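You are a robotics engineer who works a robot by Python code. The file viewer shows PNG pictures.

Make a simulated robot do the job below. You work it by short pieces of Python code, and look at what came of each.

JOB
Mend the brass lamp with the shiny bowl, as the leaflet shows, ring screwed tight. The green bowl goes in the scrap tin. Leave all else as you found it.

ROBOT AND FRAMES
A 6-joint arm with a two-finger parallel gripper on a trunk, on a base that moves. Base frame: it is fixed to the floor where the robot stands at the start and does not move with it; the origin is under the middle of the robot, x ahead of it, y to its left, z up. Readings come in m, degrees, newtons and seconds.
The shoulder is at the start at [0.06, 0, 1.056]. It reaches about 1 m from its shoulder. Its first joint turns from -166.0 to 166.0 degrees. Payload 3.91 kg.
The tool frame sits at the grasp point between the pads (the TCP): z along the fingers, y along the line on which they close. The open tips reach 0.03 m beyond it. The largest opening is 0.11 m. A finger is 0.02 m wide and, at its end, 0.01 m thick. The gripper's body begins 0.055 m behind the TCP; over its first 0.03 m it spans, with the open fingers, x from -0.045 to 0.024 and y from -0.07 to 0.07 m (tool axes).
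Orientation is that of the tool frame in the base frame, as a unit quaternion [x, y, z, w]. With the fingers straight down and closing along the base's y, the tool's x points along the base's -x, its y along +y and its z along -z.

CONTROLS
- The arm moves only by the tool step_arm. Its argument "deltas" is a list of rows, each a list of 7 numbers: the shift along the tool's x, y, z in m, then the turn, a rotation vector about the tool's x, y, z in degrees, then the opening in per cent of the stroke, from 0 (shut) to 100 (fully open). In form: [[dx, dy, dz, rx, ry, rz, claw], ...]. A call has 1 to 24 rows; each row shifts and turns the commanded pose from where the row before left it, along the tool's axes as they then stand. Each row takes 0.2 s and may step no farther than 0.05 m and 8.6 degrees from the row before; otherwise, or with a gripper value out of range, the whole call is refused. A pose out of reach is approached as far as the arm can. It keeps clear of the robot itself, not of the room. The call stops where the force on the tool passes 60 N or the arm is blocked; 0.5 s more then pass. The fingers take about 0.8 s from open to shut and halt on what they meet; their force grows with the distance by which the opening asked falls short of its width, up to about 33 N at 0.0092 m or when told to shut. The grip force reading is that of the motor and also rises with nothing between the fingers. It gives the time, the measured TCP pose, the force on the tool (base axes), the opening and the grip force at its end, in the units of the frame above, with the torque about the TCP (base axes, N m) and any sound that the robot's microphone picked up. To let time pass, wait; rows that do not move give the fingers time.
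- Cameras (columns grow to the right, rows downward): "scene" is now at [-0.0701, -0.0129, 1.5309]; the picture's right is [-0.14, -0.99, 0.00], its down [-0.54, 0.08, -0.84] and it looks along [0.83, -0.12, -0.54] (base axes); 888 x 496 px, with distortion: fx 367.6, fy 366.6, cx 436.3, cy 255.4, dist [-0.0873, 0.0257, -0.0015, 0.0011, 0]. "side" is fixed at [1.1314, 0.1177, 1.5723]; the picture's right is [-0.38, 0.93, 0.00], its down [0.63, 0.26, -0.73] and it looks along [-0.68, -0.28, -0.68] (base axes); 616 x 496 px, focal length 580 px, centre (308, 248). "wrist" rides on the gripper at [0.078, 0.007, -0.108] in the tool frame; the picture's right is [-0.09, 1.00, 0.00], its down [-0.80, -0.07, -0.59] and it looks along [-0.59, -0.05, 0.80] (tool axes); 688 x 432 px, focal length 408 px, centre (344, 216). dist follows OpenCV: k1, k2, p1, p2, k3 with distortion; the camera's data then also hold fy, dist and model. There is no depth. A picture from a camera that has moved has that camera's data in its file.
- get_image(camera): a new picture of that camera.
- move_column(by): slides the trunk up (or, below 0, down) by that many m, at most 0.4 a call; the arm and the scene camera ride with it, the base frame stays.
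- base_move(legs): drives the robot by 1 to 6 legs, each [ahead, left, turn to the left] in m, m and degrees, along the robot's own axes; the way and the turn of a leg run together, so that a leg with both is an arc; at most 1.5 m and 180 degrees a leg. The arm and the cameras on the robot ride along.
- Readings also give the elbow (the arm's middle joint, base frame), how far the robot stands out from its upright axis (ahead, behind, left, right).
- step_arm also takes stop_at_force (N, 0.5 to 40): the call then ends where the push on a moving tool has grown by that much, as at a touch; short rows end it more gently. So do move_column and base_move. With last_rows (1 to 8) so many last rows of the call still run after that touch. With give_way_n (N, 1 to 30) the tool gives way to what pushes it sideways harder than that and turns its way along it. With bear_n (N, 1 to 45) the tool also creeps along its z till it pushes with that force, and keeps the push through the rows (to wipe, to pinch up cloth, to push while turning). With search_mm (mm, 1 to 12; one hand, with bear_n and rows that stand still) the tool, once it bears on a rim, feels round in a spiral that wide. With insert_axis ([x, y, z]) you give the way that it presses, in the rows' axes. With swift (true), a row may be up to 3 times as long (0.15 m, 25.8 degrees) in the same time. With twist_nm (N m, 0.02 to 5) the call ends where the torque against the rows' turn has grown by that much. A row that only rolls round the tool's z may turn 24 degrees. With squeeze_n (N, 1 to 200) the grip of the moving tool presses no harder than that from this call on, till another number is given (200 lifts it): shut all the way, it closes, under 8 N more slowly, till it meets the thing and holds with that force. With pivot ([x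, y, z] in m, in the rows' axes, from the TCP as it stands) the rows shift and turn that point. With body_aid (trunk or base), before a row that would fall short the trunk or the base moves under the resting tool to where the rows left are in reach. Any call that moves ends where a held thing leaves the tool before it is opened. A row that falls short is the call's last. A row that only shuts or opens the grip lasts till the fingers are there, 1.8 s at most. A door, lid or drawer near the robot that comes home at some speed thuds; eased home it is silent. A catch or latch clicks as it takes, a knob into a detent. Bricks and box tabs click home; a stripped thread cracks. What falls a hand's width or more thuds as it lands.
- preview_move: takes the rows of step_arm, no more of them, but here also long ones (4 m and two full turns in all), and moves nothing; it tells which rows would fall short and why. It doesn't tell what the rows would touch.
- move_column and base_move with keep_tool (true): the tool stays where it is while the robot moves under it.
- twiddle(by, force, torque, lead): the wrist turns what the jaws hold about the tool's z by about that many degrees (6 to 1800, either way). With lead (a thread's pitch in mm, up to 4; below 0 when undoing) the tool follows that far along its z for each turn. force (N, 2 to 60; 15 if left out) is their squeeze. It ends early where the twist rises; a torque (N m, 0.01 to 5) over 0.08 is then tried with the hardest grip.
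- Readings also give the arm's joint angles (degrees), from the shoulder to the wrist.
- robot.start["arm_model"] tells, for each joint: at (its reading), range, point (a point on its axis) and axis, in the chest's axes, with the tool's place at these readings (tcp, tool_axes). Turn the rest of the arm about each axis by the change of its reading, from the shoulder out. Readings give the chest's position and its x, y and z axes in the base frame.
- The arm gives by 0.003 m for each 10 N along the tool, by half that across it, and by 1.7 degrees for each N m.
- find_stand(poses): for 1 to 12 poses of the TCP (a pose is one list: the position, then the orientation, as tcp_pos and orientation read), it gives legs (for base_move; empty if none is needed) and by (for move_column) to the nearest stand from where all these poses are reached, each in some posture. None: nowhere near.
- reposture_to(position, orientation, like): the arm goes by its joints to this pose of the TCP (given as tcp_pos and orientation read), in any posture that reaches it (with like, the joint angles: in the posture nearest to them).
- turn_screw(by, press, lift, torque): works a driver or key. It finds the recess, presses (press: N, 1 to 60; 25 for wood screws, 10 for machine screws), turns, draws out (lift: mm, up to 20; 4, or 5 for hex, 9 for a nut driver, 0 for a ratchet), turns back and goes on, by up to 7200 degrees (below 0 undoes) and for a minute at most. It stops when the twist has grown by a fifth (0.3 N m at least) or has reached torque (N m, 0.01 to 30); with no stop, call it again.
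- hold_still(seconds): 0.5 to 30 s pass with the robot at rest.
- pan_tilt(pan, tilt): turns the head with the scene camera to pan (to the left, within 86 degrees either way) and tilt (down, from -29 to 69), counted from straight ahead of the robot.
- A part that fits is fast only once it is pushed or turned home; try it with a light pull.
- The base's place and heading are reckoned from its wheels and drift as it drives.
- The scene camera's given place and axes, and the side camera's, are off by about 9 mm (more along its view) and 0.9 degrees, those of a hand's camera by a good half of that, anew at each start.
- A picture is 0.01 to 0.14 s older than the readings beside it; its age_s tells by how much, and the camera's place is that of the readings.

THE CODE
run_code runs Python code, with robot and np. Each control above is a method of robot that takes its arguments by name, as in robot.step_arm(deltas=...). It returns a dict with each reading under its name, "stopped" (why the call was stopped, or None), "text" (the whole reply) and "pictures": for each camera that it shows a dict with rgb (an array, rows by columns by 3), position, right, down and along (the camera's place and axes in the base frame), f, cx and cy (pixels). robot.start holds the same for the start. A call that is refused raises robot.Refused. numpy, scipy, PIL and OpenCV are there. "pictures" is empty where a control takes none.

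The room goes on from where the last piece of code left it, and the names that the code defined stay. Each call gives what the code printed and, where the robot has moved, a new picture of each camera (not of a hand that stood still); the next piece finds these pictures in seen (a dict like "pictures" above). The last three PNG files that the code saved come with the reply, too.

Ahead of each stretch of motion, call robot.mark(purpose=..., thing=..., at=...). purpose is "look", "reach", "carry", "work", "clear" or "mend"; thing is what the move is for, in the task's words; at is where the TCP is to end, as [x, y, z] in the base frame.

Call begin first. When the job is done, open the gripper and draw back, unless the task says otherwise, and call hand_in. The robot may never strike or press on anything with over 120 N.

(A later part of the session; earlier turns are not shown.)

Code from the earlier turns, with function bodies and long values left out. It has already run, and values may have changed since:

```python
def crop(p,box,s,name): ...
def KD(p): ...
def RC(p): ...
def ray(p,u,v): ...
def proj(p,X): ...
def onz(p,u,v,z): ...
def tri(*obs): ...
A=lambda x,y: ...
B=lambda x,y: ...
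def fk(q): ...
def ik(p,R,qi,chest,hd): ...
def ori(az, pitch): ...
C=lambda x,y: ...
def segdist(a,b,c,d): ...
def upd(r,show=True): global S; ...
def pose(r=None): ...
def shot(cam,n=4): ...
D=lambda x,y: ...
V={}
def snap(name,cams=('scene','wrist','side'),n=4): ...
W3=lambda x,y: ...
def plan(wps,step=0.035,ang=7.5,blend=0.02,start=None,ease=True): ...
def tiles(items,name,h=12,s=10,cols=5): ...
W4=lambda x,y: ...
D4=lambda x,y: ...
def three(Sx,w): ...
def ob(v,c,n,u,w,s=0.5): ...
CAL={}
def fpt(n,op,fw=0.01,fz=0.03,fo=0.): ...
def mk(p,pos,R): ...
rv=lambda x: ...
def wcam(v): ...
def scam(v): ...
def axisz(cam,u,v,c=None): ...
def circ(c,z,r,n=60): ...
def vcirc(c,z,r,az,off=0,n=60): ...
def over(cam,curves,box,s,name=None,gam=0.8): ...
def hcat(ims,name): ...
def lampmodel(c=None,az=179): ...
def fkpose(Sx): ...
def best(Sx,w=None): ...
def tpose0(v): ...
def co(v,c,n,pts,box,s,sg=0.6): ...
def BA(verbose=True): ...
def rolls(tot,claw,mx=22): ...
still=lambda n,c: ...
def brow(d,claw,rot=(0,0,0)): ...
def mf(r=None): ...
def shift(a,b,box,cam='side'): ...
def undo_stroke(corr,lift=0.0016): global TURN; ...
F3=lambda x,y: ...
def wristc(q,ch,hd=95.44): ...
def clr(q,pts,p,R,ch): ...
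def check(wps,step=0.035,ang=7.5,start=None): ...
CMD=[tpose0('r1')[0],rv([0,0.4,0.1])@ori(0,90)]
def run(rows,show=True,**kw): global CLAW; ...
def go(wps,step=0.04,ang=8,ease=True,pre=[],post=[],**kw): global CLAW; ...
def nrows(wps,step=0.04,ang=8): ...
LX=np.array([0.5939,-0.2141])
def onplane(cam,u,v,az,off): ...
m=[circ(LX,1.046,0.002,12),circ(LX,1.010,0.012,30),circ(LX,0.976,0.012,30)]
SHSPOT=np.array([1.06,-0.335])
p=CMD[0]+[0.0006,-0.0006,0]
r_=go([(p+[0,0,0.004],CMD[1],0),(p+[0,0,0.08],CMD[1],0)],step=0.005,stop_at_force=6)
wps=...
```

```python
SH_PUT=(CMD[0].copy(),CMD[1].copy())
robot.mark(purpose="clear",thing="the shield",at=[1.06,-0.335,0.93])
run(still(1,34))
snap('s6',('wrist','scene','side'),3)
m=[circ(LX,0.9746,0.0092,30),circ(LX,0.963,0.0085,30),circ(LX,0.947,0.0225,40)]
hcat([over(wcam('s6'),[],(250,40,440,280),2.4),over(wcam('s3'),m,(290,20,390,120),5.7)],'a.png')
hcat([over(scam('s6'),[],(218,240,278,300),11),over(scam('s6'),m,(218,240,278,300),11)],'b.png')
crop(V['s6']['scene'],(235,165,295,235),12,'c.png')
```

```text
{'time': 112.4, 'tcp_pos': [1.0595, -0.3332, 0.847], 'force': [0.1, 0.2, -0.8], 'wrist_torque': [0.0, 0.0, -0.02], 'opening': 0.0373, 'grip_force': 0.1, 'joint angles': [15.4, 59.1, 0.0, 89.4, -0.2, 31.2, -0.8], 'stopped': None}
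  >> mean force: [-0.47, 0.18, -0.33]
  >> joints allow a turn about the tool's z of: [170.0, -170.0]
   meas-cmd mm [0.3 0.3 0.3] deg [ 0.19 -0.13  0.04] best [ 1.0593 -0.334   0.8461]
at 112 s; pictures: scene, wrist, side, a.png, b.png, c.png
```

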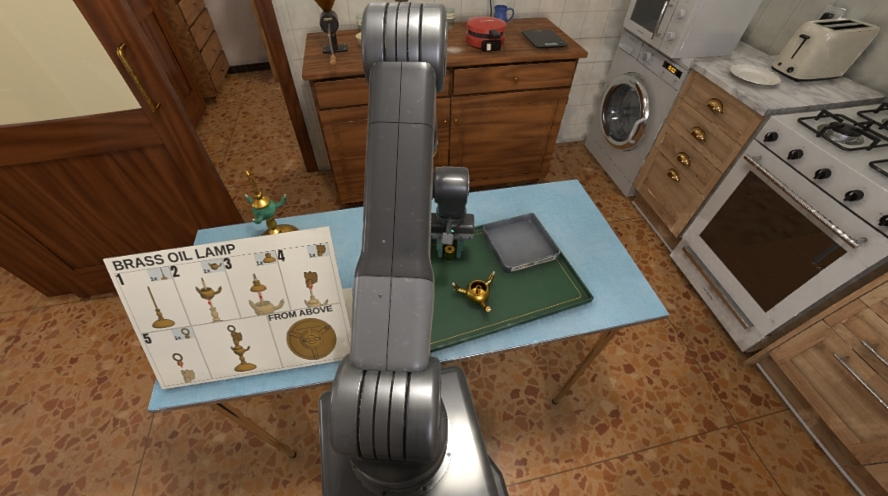

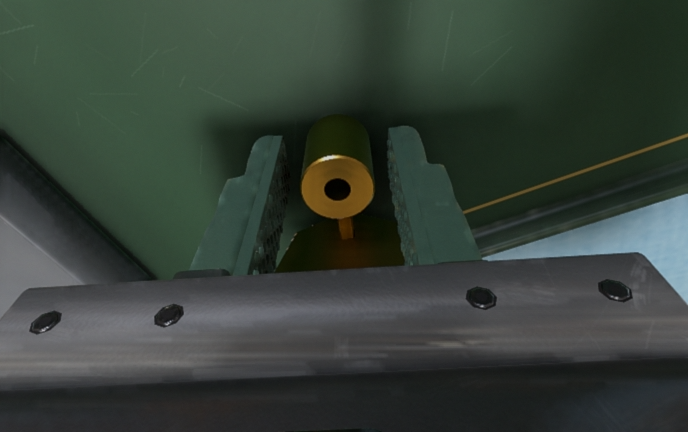

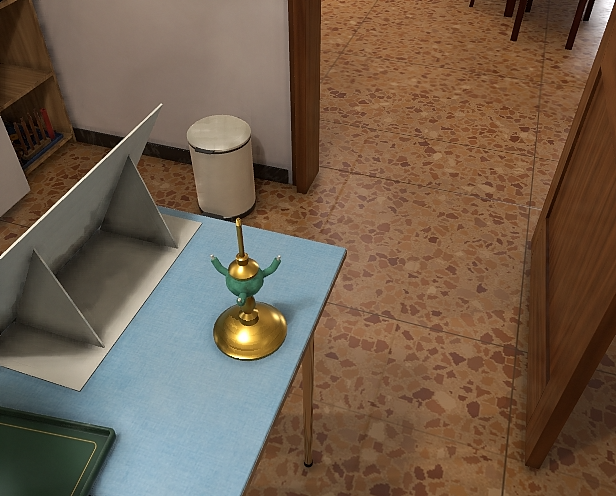

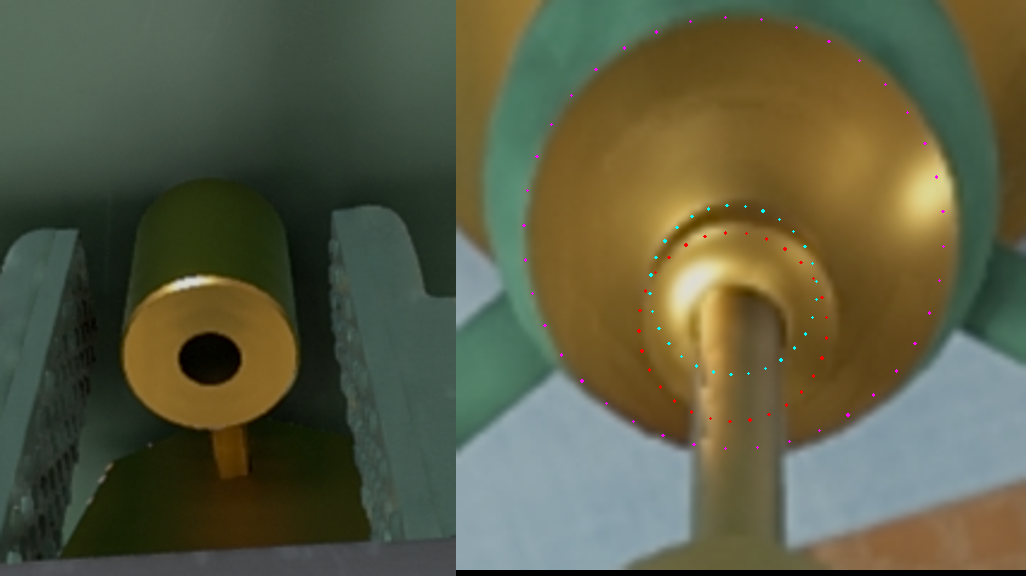

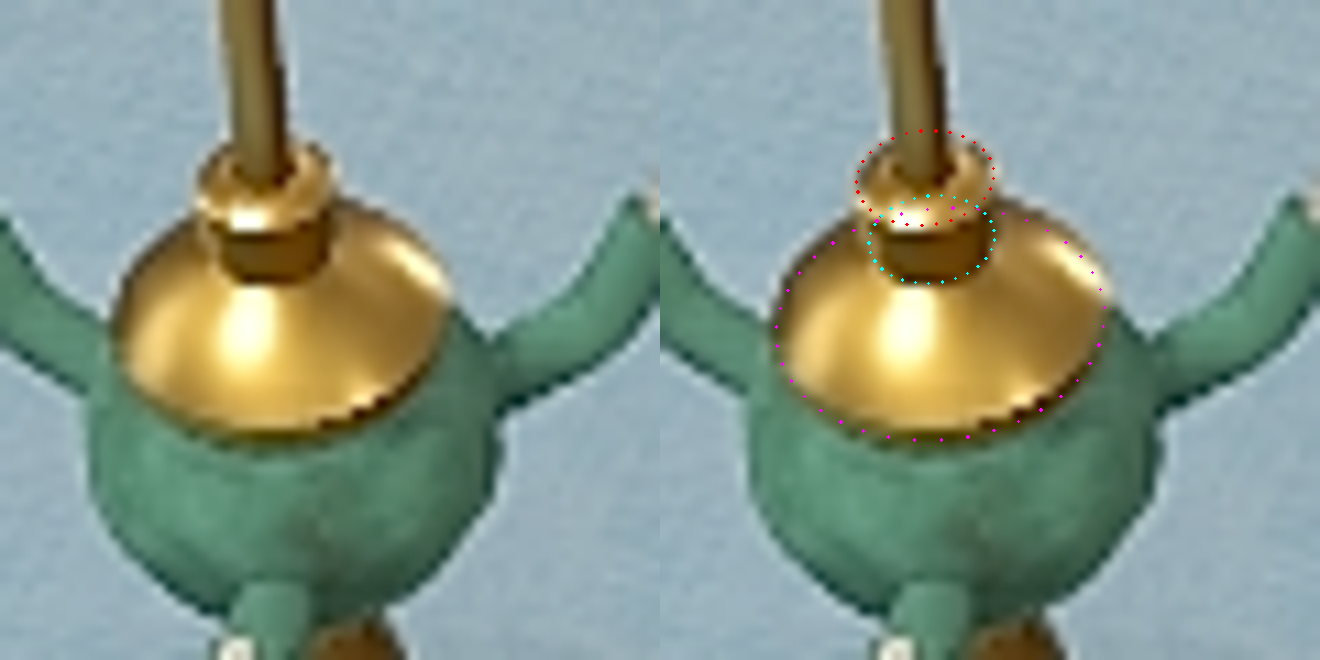

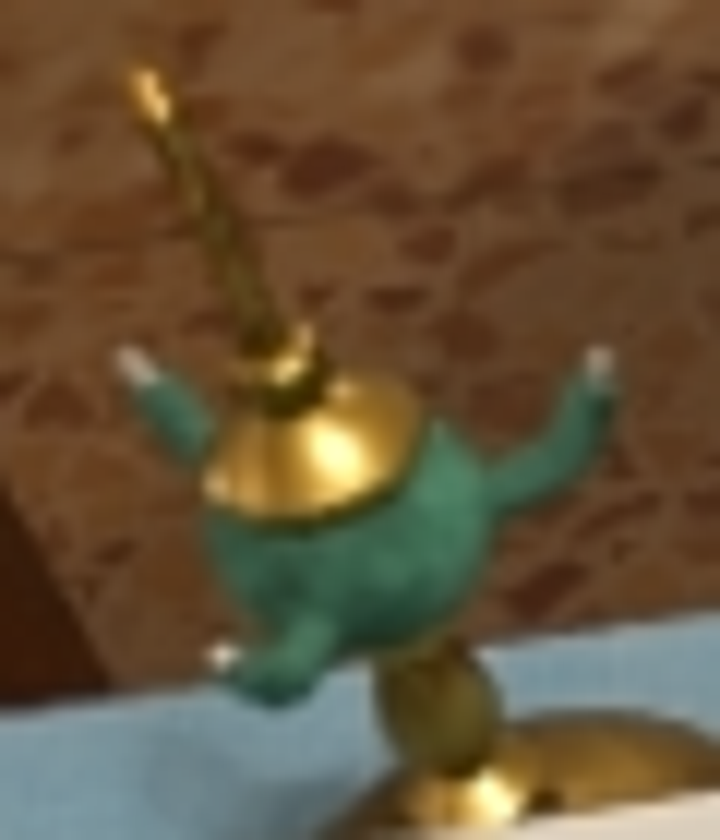

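```python
p=CMD[0].copy()
robot.mark(purpose="reach",thing="the bowl's lid",at=[0.594,-0.214,0.995])
wps=[(p+[0,0,0.075],ori(261,90),38,0.03),([1.03,-0.325,0.99],ori(258,90),38),([0.9,-0.26,1.09],ori(247,90),38),([0.65,-0.22,1.12],ori(230,90),38),(np.r_[LX,1.11],ori(230,90),38),(np.r_[LX,1.02],ori(230,90),38,0.025)]
go(wps,0.043)
snap('l1')
m=[circ(LX,1.046,0.002,12),circ(LX,1.036,0.004,16),circ(LX,0.971,0.0092,30),circ(LX,0.9465,0.0228,40)]
hcat([over(scam('l1'),m,(195,170,285,290),6),over(wcam('l1'),m,(250,40,440,280),3.5)],'a.png')
```

```text
rows 22
{'time': 117.9, 'tcp_pos': [0.5935, -0.2141, 1.0207], 'force': [0.0, 0.2, -0.4], 'wrist_torque': [-0.02, 0.02, 0.03], 'opening': 0.0404, 'grip_force': 0.1, 'joint angles': [-28.3, 58.3, 0.0, 50.4, -0.2, 71.0, 73.6], 'stopped': None}
  >> joints allow a turn about the tool's z of: [90.0, -240.0]
   meas-cmd mm [-0.9 -0.5 -0.3] deg [ 0.25 -0.09  0.25] best [ 0.593  -0.2146  1.0197]
at 118 s; pictures: scene, wrist, side, a.png
```

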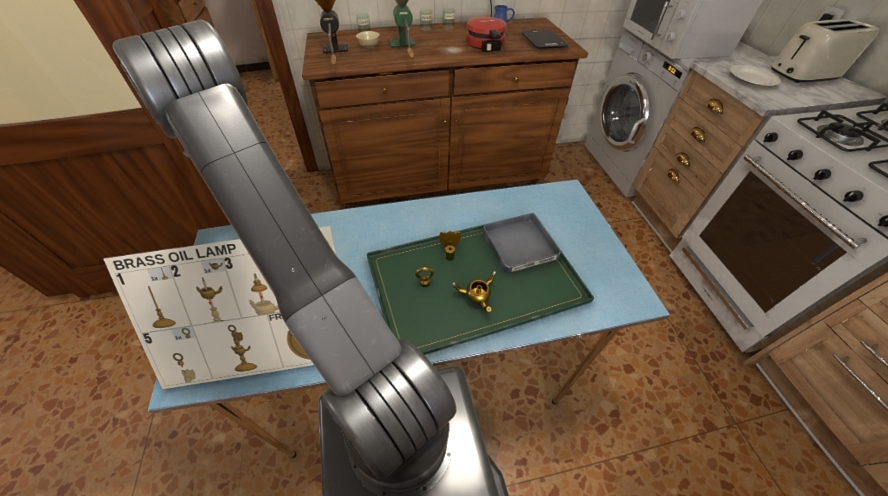

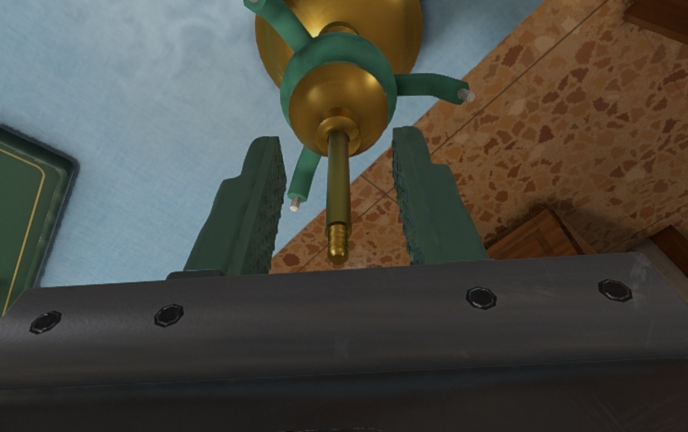

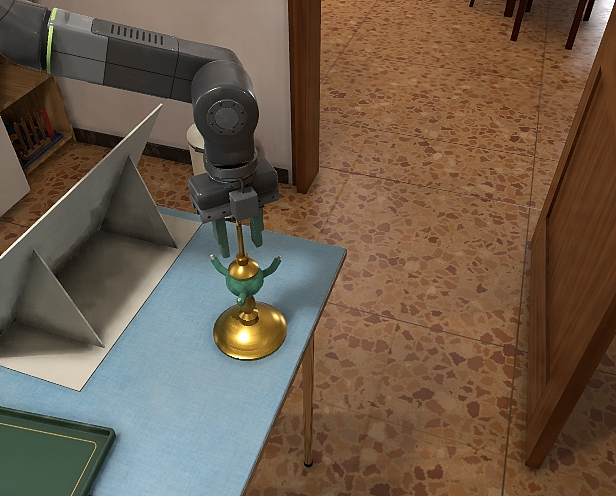

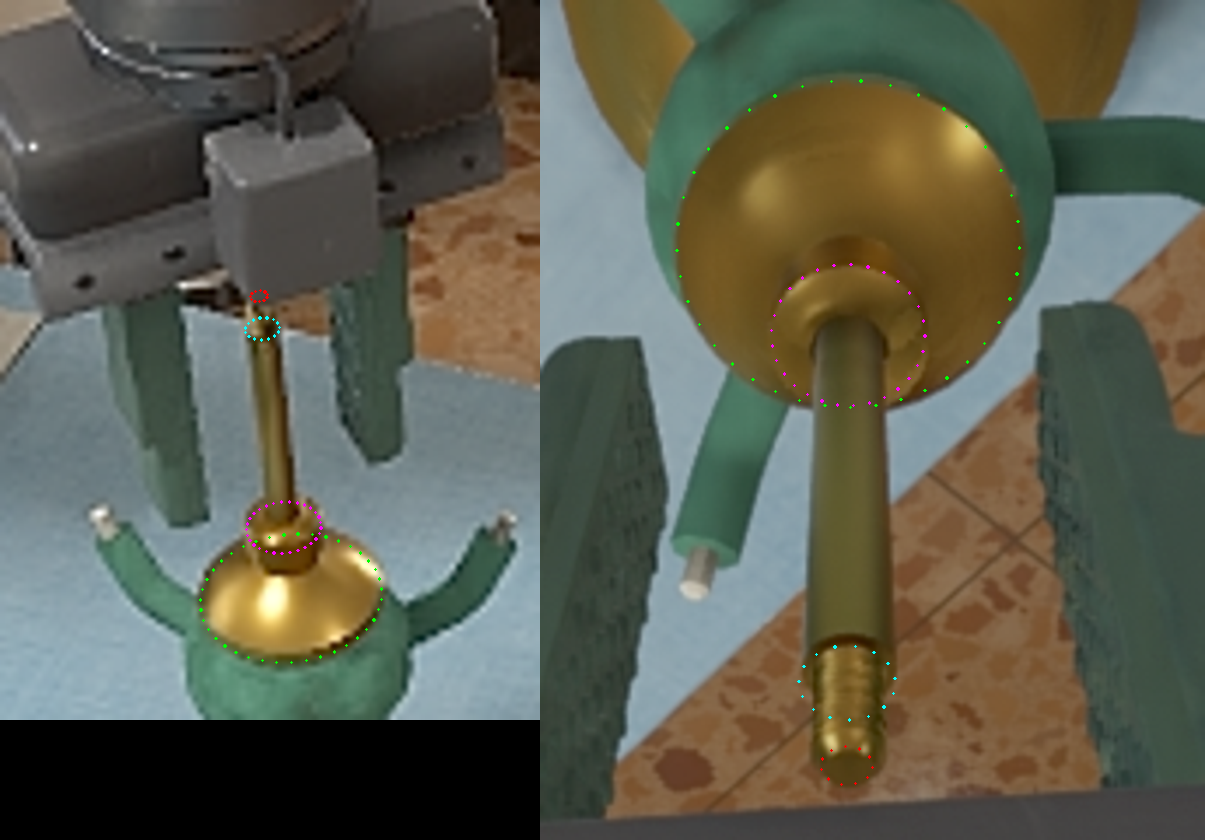

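```python
CMD[0]=tpose0('l1')[0]+[0.0002,-0.0001,0]
r_=go([(np.r_[LX,1.01],ori(230,90),32),(np.r_[LX,0.9955],ori(230,90),28)],step=0.005,stop_at_force=4)
if not r_['stopped']: run(still(3,0))
snap('l2',('wrist','side'),3)
hcat([over(scam('l2'),m,(195,190,285,310),6),over(wcam('l2'),m,(250,40,440,280),3.5)],'a.png')
```

```text
rows 7
{'time': 119.6, 'tcp_pos': [0.5946, -0.2133, 0.9965], 'force': [0.4, 0.1, 0.9], 'wrist_torque': [0.01, 0.04, -0.02], 'opening': 0.0313, 'grip_force': 0.0, 'joint angles': [-28.2, 60.1, 0.0, 51.0, -0.3, 69.0, 73.5], 'stopped': None}
  >> joints allow a turn about the tool's z of: [90.0, -240.0]
   meas-cmd mm [0.3 0.2 0. ] deg [ 0.06 -0.26  0.28] best [ 0.5942 -0.2139  0.9955]
{'time': 120.8, 'tcp_pos': [0.5949, -0.2132, 0.9963], 'force': [-0.4, 0.4, -0.1], 'wrist_torque': [-0.01, 0.03, 0.0], 'opening': 0.0172, 'grip_force': 33.2, 'joint angles': [-28.2, 60.0, 0.0, 51.3, -0.3, 68.5, 73.5], 'stopped': None}
  >> mean force: [-0.12, 0.24, 0.05]
  >> joints allow a turn about the tool's z of: [90.0, -240.0]
   meas-cmd mm [ 0.4  0.3 -0.4] deg [ 0.21 -0.1   0.23] best [ 0.5943 -0.2138  0.9951]
at 121 s; pictures: scene, wrist, side, a.png
```

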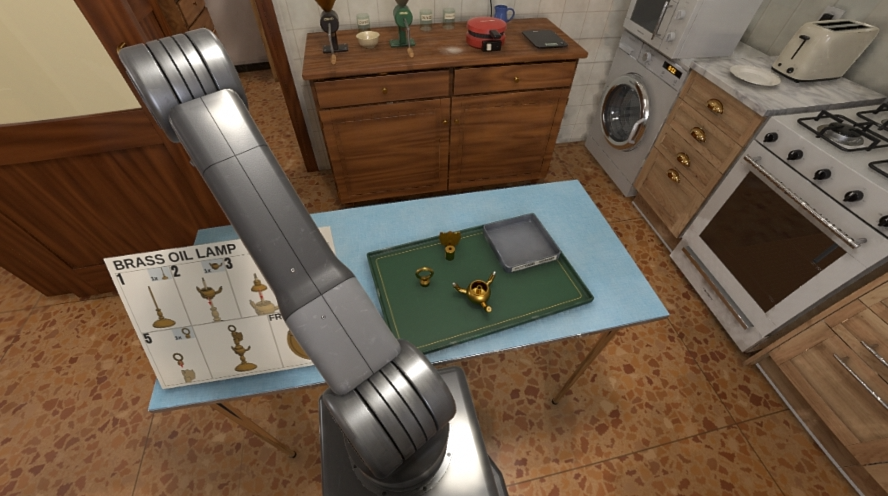

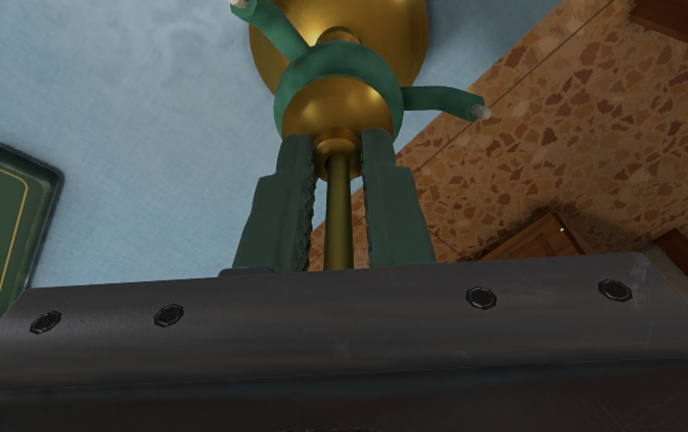

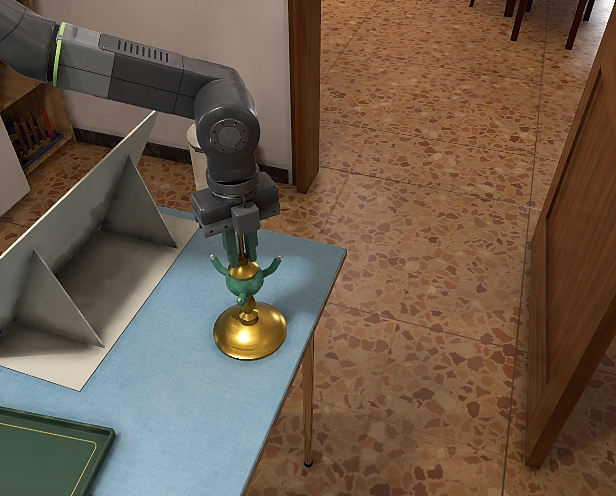

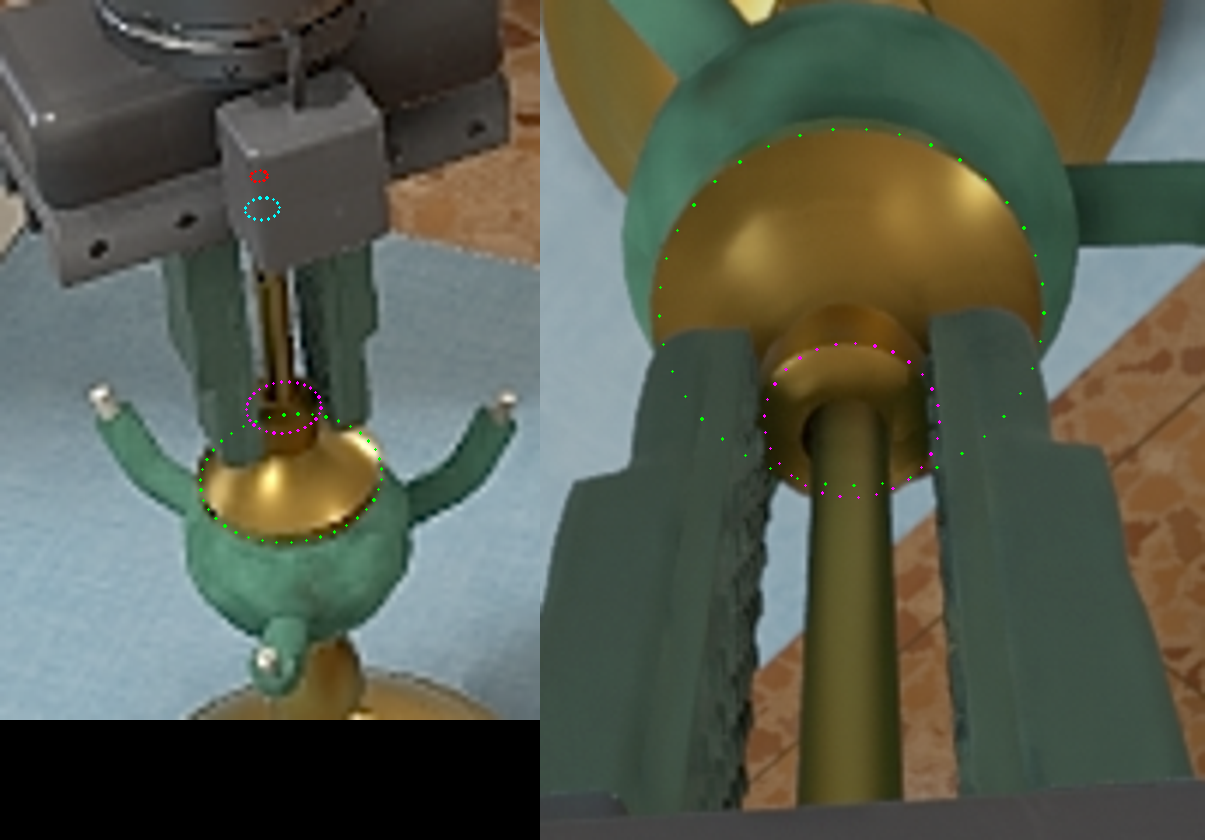

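```python
LIDSPOT=np.array([0.965,-0.332])
robot.mark(purpose="carry",thing="the lid, to the tray",at=[0.965,-0.332,0.857])
p=CMD[0].copy()
r_=go([(p+[0,0,0.11],CMD[1],0)],step=0.0052,stop_at_force=6)
snap('l3',('wrist','side'),3)
if not r_['stopped']:
    wps=[(CMD[0]+[0,0,0.03],ori(230,90),0,0.02),([0.87,-0.26,1.10],ori(230,90),0),(np.r_[LIDSPOT,0.98]+[-0.008,0.005,0],ori(230,90),0),(np.r_[LIDSPOT,0.91],ori(230,90),0,0.03),(np.r_[LIDSPOT,0.871],ori(230,90),0,0.02)]
    go(wps)
    snap('l4',('wrist',),2)
    go([(np.r_[LIDSPOT,0.849],ori(230,90),0)],step=0.0017,ease=False,stop_at_force=2.5)
    snap('l5',('wrist','scene','side'),3)
    hcat([over(wcam(v),[],(250,10,440,250),2.4) for v in ('l3','l4','l5')],'a.png')
    hcat([over(scam('l3'),[],(195,150,295,330),6),over(scam('l5'),[],(195,190,295,370),6)],'b.png')
```

```text
rows 24
{'time': 125.9, 'tcp_pos': [0.5945, -0.2128, 1.106], 'force': [-0.8, -0.3, -0.3], 'wrist_torque': [-0.01, 0.0, -0.01], 'opening': 0.0169, 'grip_force': 33.0, 'joint angles': [-28.3, 53.5, 0.0, 45.3, -0.3, 80.9, 73.5], 'stopped': None}
  >> joints allow a turn about the tool's z of: [90.0, -240.0]
   meas-cmd mm [-0.2  0.1 -0.2] deg [ 0.26 -0.08  0.24] best [ 0.5937 -0.214   1.1053]
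rows 19
{'time': 130.6, 'tcp_pos': [0.965, -0.3295, 0.8702], 'force': [0.1, -0.2, -0.6], 'wrist_torque': [-0.02, 0.0, -0.02], 'opening': 0.0169, 'grip_force': 33.4, 'joint angles': [4.3, 55.1, 0.0, 92.9, -0.2, 31.6, 41.0], 'stopped': None}
  >> joints allow a turn about the tool's z of: [130.0, -210.0]
   meas-cmd mm [ 0.8  2.5 -1.2] deg [ 0.25 -0.05  0.26] best [ 0.9658 -0.3295  0.8698]
rows 13
{'time': 133.3, 'tcp_pos': [0.964, -0.33, 0.8572], 'force': [-0.3, 0.0, 0.4], 'wrist_torque': [0.01, -0.01, 0.02], 'opening': 0.0169, 'grip_force': 32.6, 'joint angles': [4.2, 56.9, 0.0, 92.7, -0.1, 30.1, 41.0], 'stopped': "stopped in row 11: the force on the tool changed by as much as was asked; the commanded pose now lies on the row's line, as far along as the tool got"}
  >> joints allow a turn about the tool's z of: [130.0, -210.0]
  >> stopped in row 11: the force on the tool changed by as much as was asked; the commanded pose now lies on the row's line, as far along as the tool got
   meas-cmd mm [-0.2  1.8  7.2] deg [ 0.2  -0.03  0.26] best [ 0.9648 -0.3302  0.8562]
STOPPED stopped in row 11: the force on the tool changed by as much as was asked; the commanded pose now lies on the row's line, as far along as the tool got
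at 133 s; pictures: scene, wrist, side, a.png, b.png
```

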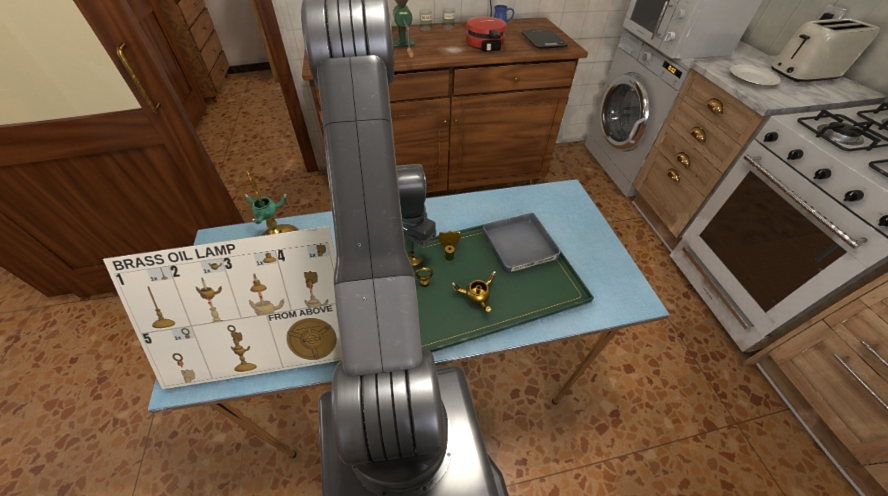

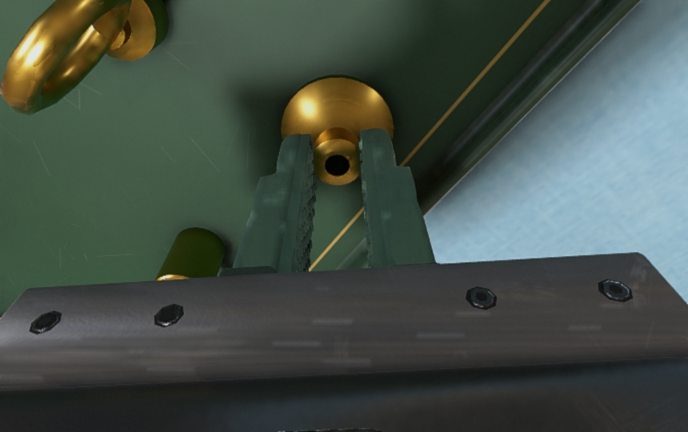

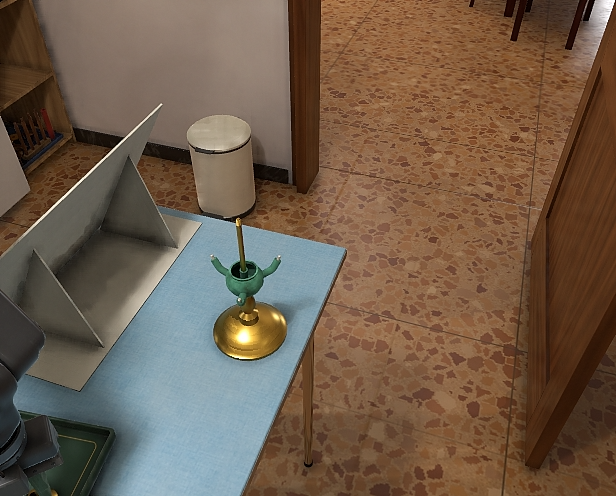

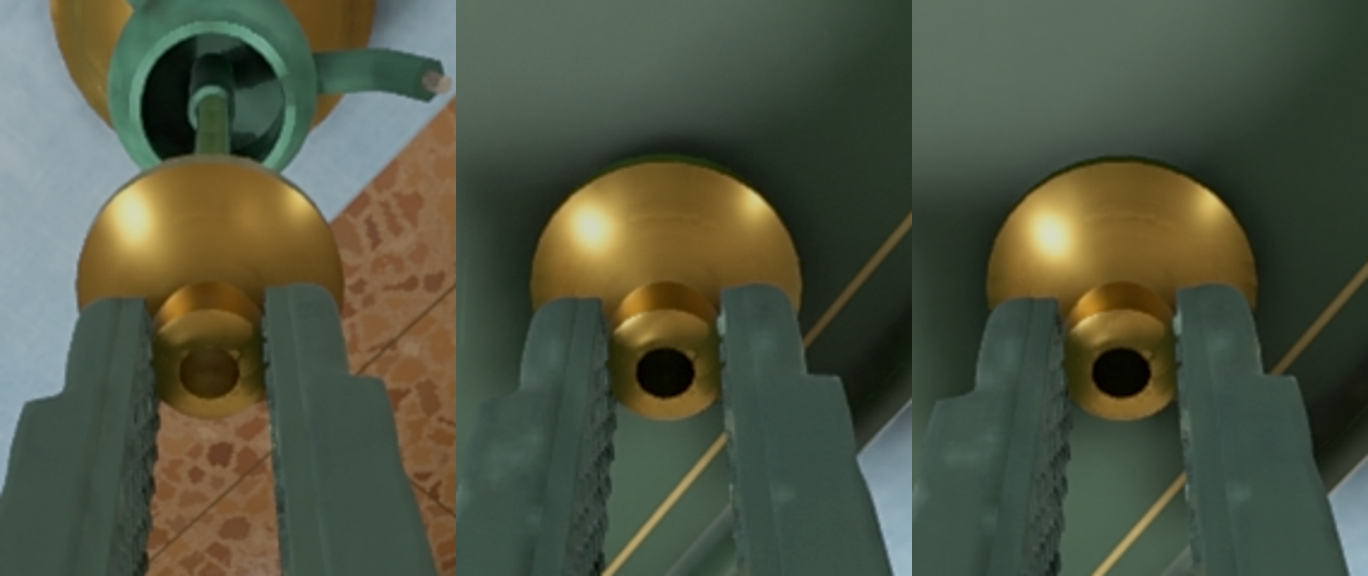

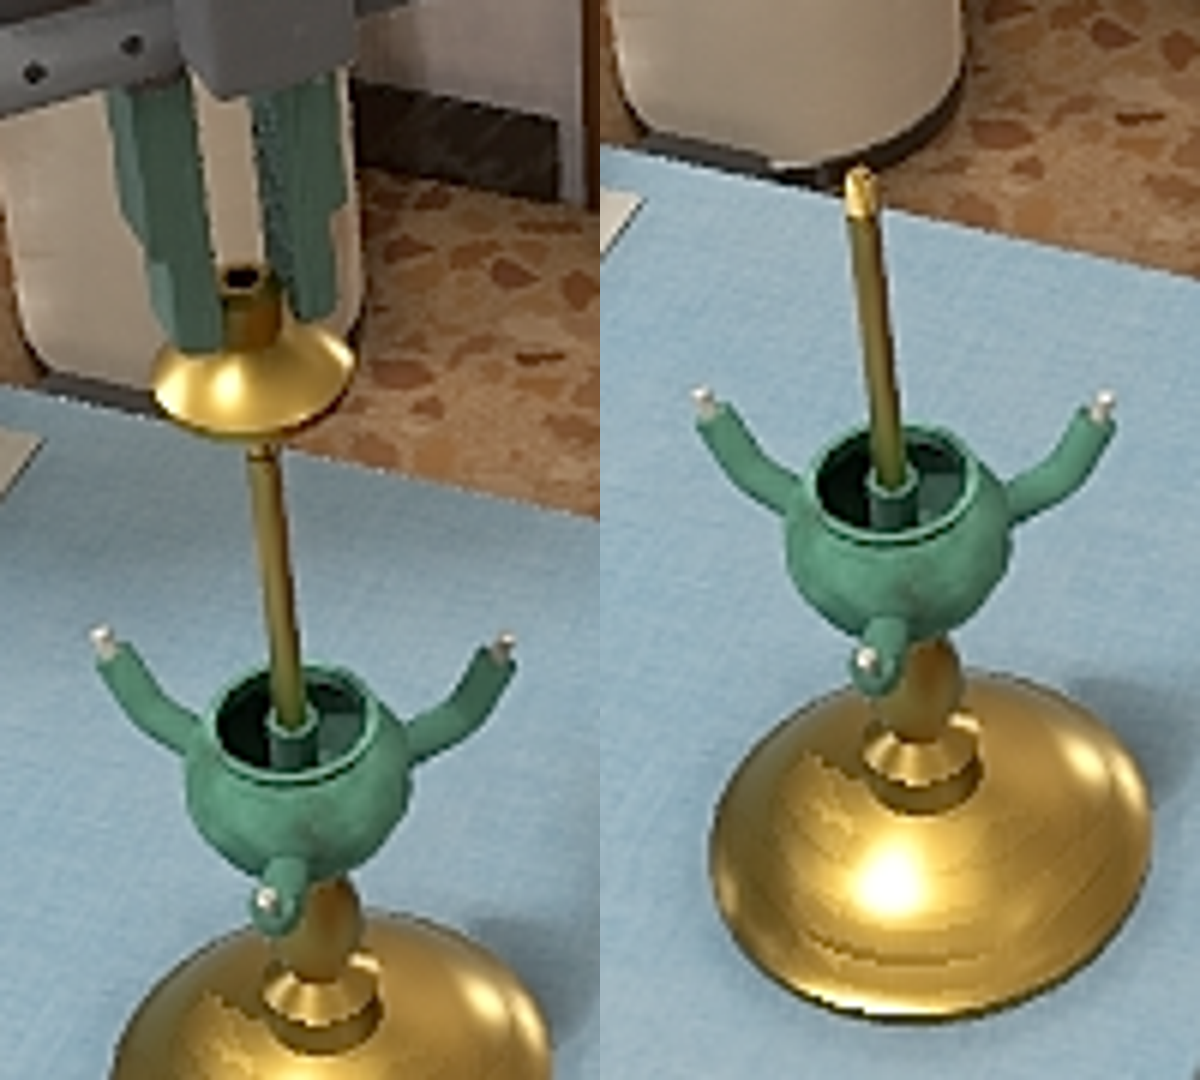

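```python
LID_PUT=(CMD[0].copy(),CMD[1].copy())
cs=scam('l5');G=lambda x,y:(195+(x-600)/6-.5,190+y/6-.5)
print([onplane(cs,*G(*p),-97.7-90,0) for p in ((703,397),(712,418),(730,448),(752,477),(790,498))])
print([onplane(cs,*G(*p),141.3-90,0) for p in ((1106,400),(1098,418),(1082,452),(1058,482),(1012,503))])
SP=np.array([(0.026,0.9195),(0.036,0.919),(0.045,0.921),(0.053,0.929),(0.058,0.940),(0.061,0.9455)])
def spouts(c,az0,dz=0,n=30):
    t=np.linspace(0,len(SP)-1,n);r_=np.interp(t,range(len(SP)),SP[:,0]);z=np.interp(t,range(len(SP)),SP[:,1])+dz
    return np.vstack([np.c_[c[0]+r_*np.cos(a),c[1]+r_*np.sin(a),z] for a in np.radians(az0+np.array([0,120,240]))])
def bowlm(c,az0,dz=0): return [circ(c,0.945+dz,0.0205,40),circ(c,0.9445+dz,0.006,16),circ(c,0.925+dz,0.028,50),spouts(c,az0,dz,12),circ(c,0.90+dz,0.012,24)]
m=bowlm(LX,141.7)
hcat([over(cs,m,(205,240,290,320),7),over(wcam('l1'),m,(230,0,490,230),2.5)],'a.png')
hcat([over(wcam('p3'),m,(345,160,455,260),6),over(V['l5']['scene'],[],(235,175,295,235),10)],'b.png')
```

```text
[(0.0596, 0.9453), (0.0576, 0.9387), (0.0529, 0.9301), (0.0468, 0.9225), (0.0346, 0.9209)]
[(0.0604, 0.9458), (0.0579, 0.9404), (0.0529, 0.9304), (0.0455, 0.9228), (0.0322, 0.9214)]
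at 133 s; pictures: a.png, b.png
```

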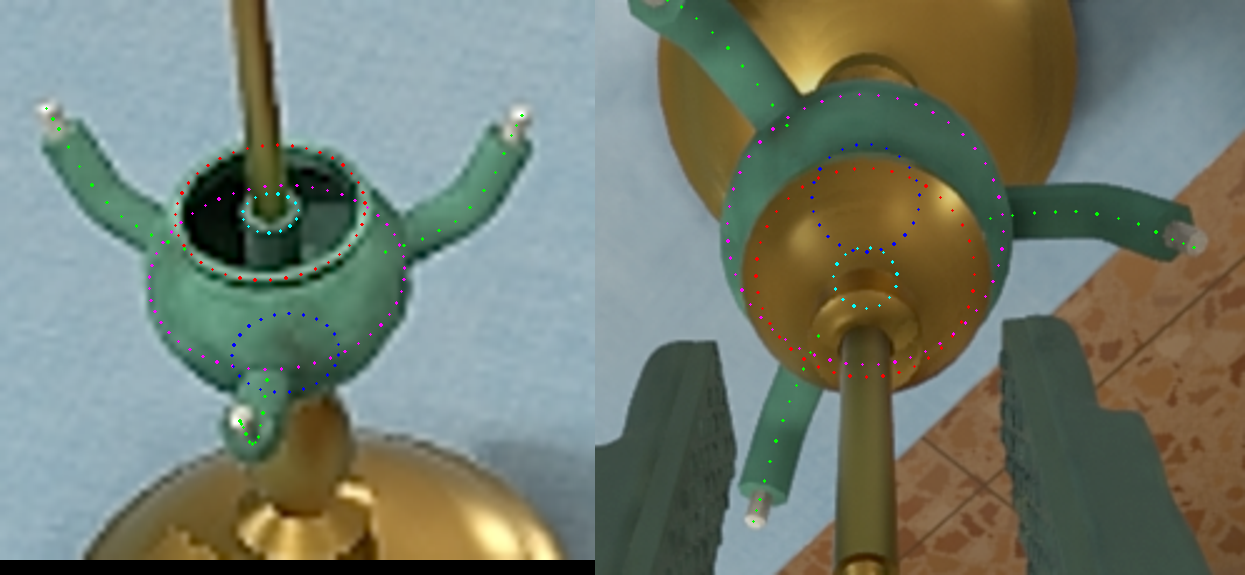

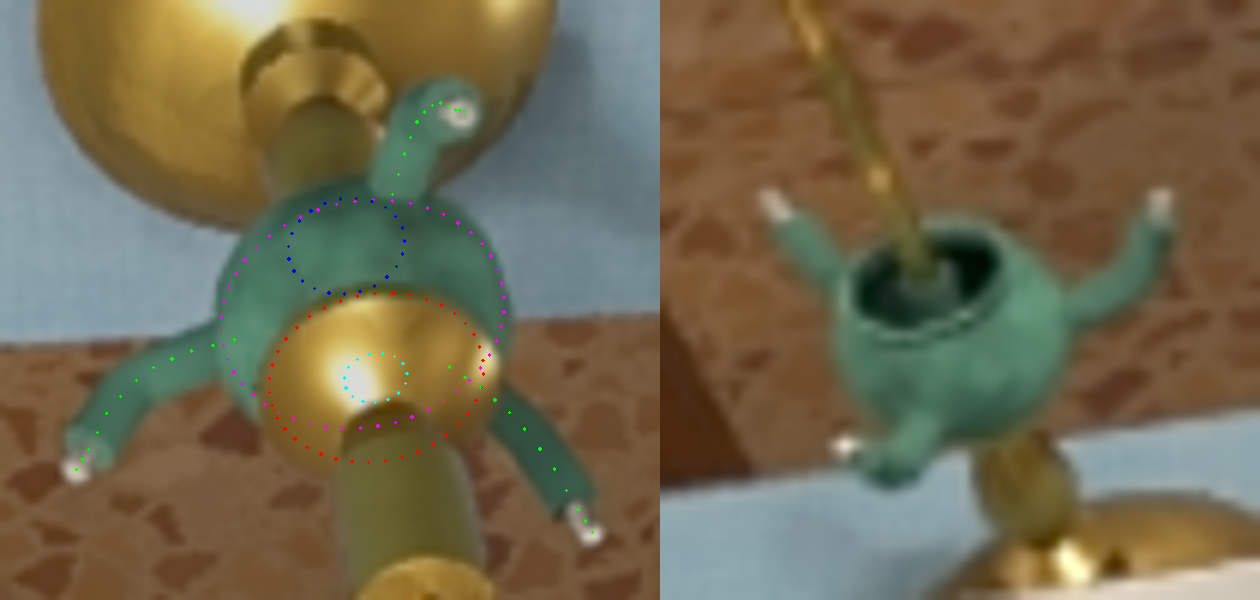

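```python
SP=np.array([(0.026,0.921),(0.036,0.9205),(0.046,0.9225),(0.053,0.930),(0.058,0.940),(0.061,0.9455)]);ZE=0.924
def boxd(P,lo,hi):
    d=np.maximum(np.maximum(np.array(lo)-P,P-np.array(hi)),0);return np.linalg.norm(d,axis=1).min()
def clear(case,pt,ox,oz,op):
    R=ori(0,pt);tcp=np.array([0,0,ZE])-R@[ox,0,oz]
    P=(spouts([0,0],0 if case=='A' else 60,n=60)-tcp)@R;P[:,1]=abs(P[:,1])
    f=min(boxd(P,[-.01,op/2,0.005],[.01,op/2+.01,.03]),boxd(P,[-.011,op/2,-.055],[.011,op/2+.017,.006]))-0.005
    rod=(np.c_[np.zeros(60),np.zeros(60),np.linspace(.94,1.046,60)]-tcp)@R
    b=boxd(rod,[-.045,-.07,-.085],[.024,.07,-.055])-.0036;b2=boxd(rod,[-.045,-.07,-.13],[.04,.07,-.085])-.0036
    cam=np.linalg.norm(rod-CAL['tc'],axis=1).min()
    low=(tcp+R@[-.045,0,-.055])[2]-0.90
    return np.array([f,b,b2,cam,low])*1e3
for case,oxs,ozs in (('A',(0,-.003,-.005),(.015,.02)),('B',(0,.003,.005),(.02,.025))):
  for pt in (45,55,60):
    for ox in oxs:
      for oz in ozs: print(case,pt,ox,oz,'closed',clear(case,pt,ox,oz,.057).round(1),'open',clear(case,pt,ox,oz,.07)[0].round(1))
hcat([over(scam('u1550'),[],(185,85,320,235),5),over(scam('l3'),[],(165,60,290,210),5)],'a.png')
```

```text
A 45 0 0.015 closed [-2.5 28.9 38.8 39.4 41.7] open -5.0
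A 45 0 0.02 closed [-2.5 32.5 42.4 44.1 45.2] open -5.0
A 45 -0.003 0.015 closed [-0.6 26.8 36.7 38.5 43.8] open -5.0
A 45 -0.003 0.02 closed [-0.6 30.3 40.2 43.3 47.3] open -5.0
A 45 -0.005 0.015 closed [ 0.7 25.4 35.3 38.1 45.2] open -4.1
A 45 -0.005 0.02 closed [ 0.7 28.9 38.8 42.9 48.7] open -4.1
A 55 0 0.015 closed [-0.2 16.9 21.  24.3 55.5] open -3.2
A 55 0 0.02 closed [-0.2 19.8 23.9 29.1 59.6] open -3.2
A 55 -0.003 0.015 closed [ 2.3 14.4 18.5 25.  57.3] open -0.3
A 55 -0.003 0.02 closed [ 2.5 17.3 21.4 29.6 61.3] open -0.3
A 55 -0.005 0.015 closed [ 4.  12.8 16.9 25.6 58.4] open 1.7
A 55 -0.005 0.02 closed [ 4.3 15.7 19.8 30.2 62.5] open 1.7
A 60 0 0.015 closed [ 0.2 10.6 11.8 22.6 62.1] open -0.3
A 60 0 0.02 closed [ 0.2 13.1 14.3 26.6 66.5] open -0.3
A 60 -0.003 0.015 closed [ 2.9  8.   9.2 24.4 63.6] open 2.7
A 60 -0.003 0.02 closed [ 2.9 10.5 11.7 28.2 68. ] open 2.7
A 60 -0.005 0.015 closed [ 4.7  6.3  7.4 25.7 64.6] open 4.7
A 60 -0.005 0.02 closed [ 4.7  8.8  9.9 29.3 69. ] open 4.7
B 45 0 0.02 closed [-1.3 32.5 42.4 44.1 45.2] open 1.1
B 45 0 0.025 closed [ 3.2 36.  45.9 48.9 48.7] open 5.9
B 45 0.003 0.02 closed [-1.  34.6 44.5 45.  43.1] open 2.2
B 45 0.003 0.025 closed [ 3.3 38.1 48.  49.7 46.6] open 6.2
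B 45 0.005 0.02 closed [ 0.1 36.  45.9 45.8 41.7] open 3.3
B 45 0.005 0.025 closed [ 3.7 39.5 49.4 50.4 45.2] open 6.9
B 55 0 0.02 closed [-2.6 19.8 23.9 29.1 59.6] open 0.5
B 55 0 0.025 closed [ 1.7 22.6 26.7 34.  63.7] open 4.4
B 55 0.003 0.02 closed [-0.6 22.2 26.3 28.9 57.9] open 2.6
B 55 0.003 0.025 closed [ 2.5 25.1 29.2 33.8 62. ] open 5.6
B 55 0.005 0.02 closed [ 1.1 23.9 28.  28.9 56.8] open 4.2
B 55 0.005 0.025 closed [ 3.4 26.7 30.8 33.8 60.9] open 6.7
B 60 0 0.02 closed [-2.5 13.1 14.3 26.6 66.5] open 0.7
B 60 0 0.025 closed [ 1.  15.6 16.8 30.9 70.8] open 3.9
B 60 0.003 0.02 closed [ 0.1 15.7 16.9 25.3 65. ] open 3.1
B 60 0.003 0.025 closed [ 2.2 18.2 19.4 29.8 69.3] open 5.4
B 60 0.005 0.02 closed [ 1.9 17.5 18.6 24.6 64. ] open 4.8
B 60 0.005 0.025 closed [ 3.4 19.9 21.1 29.2 68.3] open 6.7
at 133 s; pictures: a.png
```

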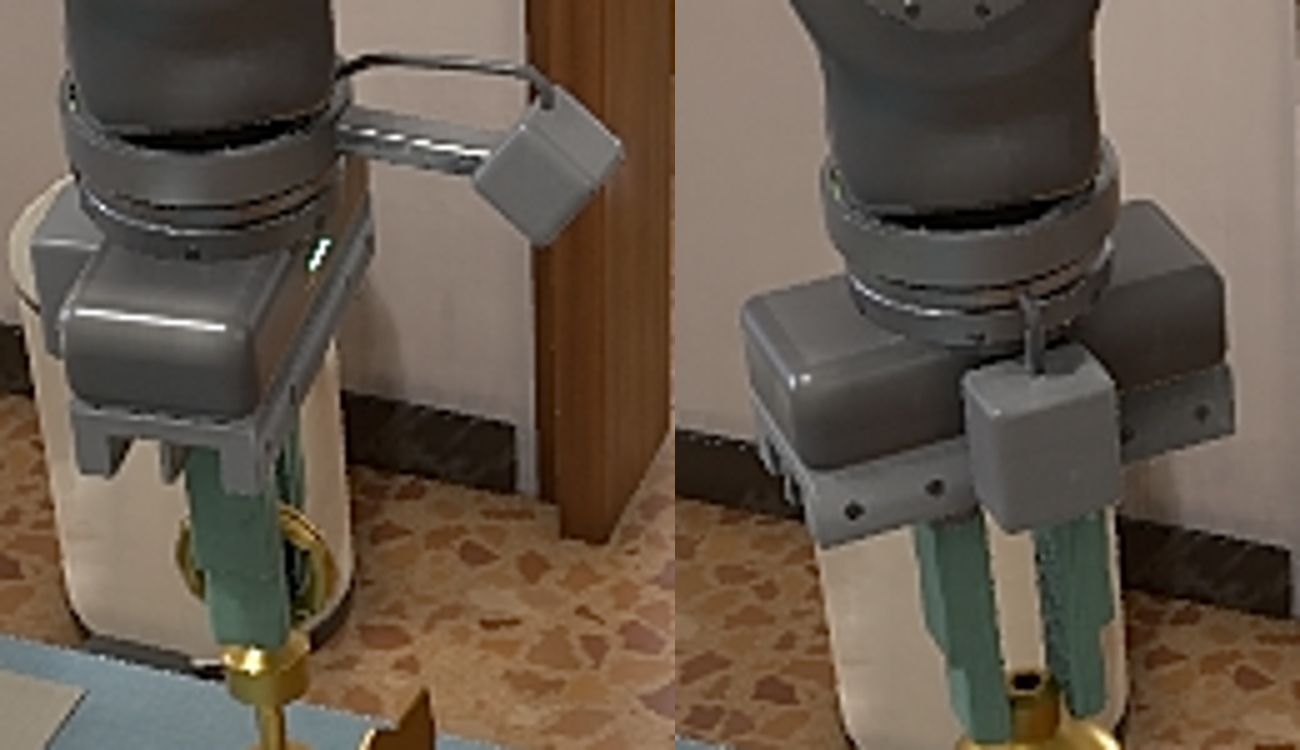

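```python
GO=np.array([-0.003,0,0.019]);RB=ori(141.7,58);PB=np.r_[LX,ZE]-RB@GO
print(clear('A',58,-.003,.019,.057),clear('A',58,-.003,.019,.067),PB)
p=CMD[0].copy();pre=PB+[0,0,0.04]
wps=[([0.95,-0.32,0.99],ori(215,86),50),([0.80,-0.28,1.07],ori(165,67),61),(pre-RB[:,2]*0.09,RB,61),(pre,RB,61,0.025)]
robot.mark(purpose="clear",thing="the lid",at=list(p+[0,0,0.05]))
go([(p+[0,0,0.05],ori(230,90),36,0.025)],pre=still(1,30))
snap('l6',('wrist',),3)
check(wps,0.04,8,start=tuple(CMD));print(robot.preview_move(deltas=plan(wps,0.04,8,start=tuple(CMD))[0][:24])['text'])
robot.mark(purpose="reach",thing="the green bowl",at=[float(v) for v in PB])
go(wps)
snap('b1')
m=bowlm(LX,141.7)+[circ(LX,1.046,0.002,12)]
hcat([over(scam('b1'),m,(165,140,305,330),4),over(wcam('b1'),m,(200,20,490,280),2.9)],'a.png')
```

```text
[ 2.7456 12.7167 15.047  27.3105 64.499 ] [ 1.878  12.7167 15.047  27.3105 64.499 ] [ 0.5998 -0.2188  0.9417]
rows 5
{'time': 135.0, 'tcp_pos': [0.9651, -0.3295, 0.9046], 'force': [0.0, -0.4, 0.4], 'wrist_torque': [0.0, -0.03, -0.02], 'opening': 0.0399, 'grip_force': 0.1, 'joint angles': [4.3, 50.6, 0.0, 93.3, -0.1, 35.8, 40.9], 'stopped': None}
  >> joints allow a turn about the tool's z of: [130.0, -210.0]
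   meas-cmd mm [ 1.   0.2 -1.1] deg [0.19 0.02 0.26] best [ 0.9658 -0.33    0.9051]
0 [ 0.9632 -0.3291  0.9154] [ 4. 50.  0. 93.  0. 38. 43.] 0.0 leaflet [0.155 0.194 0.123]
3 [ 0.9326 -0.3154  0.9988] [ 3. 42.  0. 87.  7. 53. 59.] 0.0 leaflet [0.215 0.184 0.129]
6 [ 0.8667 -0.2978  1.0344] [-1. 40.  0. 83. 17. 57. 79.] 0.0 leaflet [0.24  0.158 0.169]
9 [ 0.797  -0.2799  1.0661] [ -6.  37.   0.  81.  25.  54. 102.] 0.0 leaflet [0.258 0.161 0.221]
12 [ 0.6867 -0.2579  1.0617] [-17.  39.   0.  80.  27.  40. 126.] 0.0 leaflet [0.239 0.181 0.243]
15 [ 0.6199 -0.2346  1.0226] [-23.  46.   0.  76.  24.  30. 139.] 0.0 leaflet [0.204 0.186 0.248]
18 [ 0.5998 -0.2188  0.9817] [-24.  52.   0.  72.  25.  28. 138.] 0.0 leaflet [0.183 0.186 0.252]
every row is in reach
rows 19
{'time': 139.9, 'tcp_pos': [0.6005, -0.2195, 0.9833], 'force': [0.2, 0.1, 0.2], 'wrist_torque': [-0.01, -0.01, -0.02], 'opening': 0.0664, 'grip_force': 0.1, 'joint angles': [-23.9, 51.9, 0.0, 72.7, 25.8, 27.5, 137.5], 'stopped': None}
  >> joints allow a turn about the tool's z of: [30.0, -310.0]
   meas-cmd mm [ 0.5 -1.2  1.2] deg [0.21 0.04 0.01] best [ 0.6003 -0.2199  0.9829]
at 140 s; pictures: scene, wrist, side, a.png
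```

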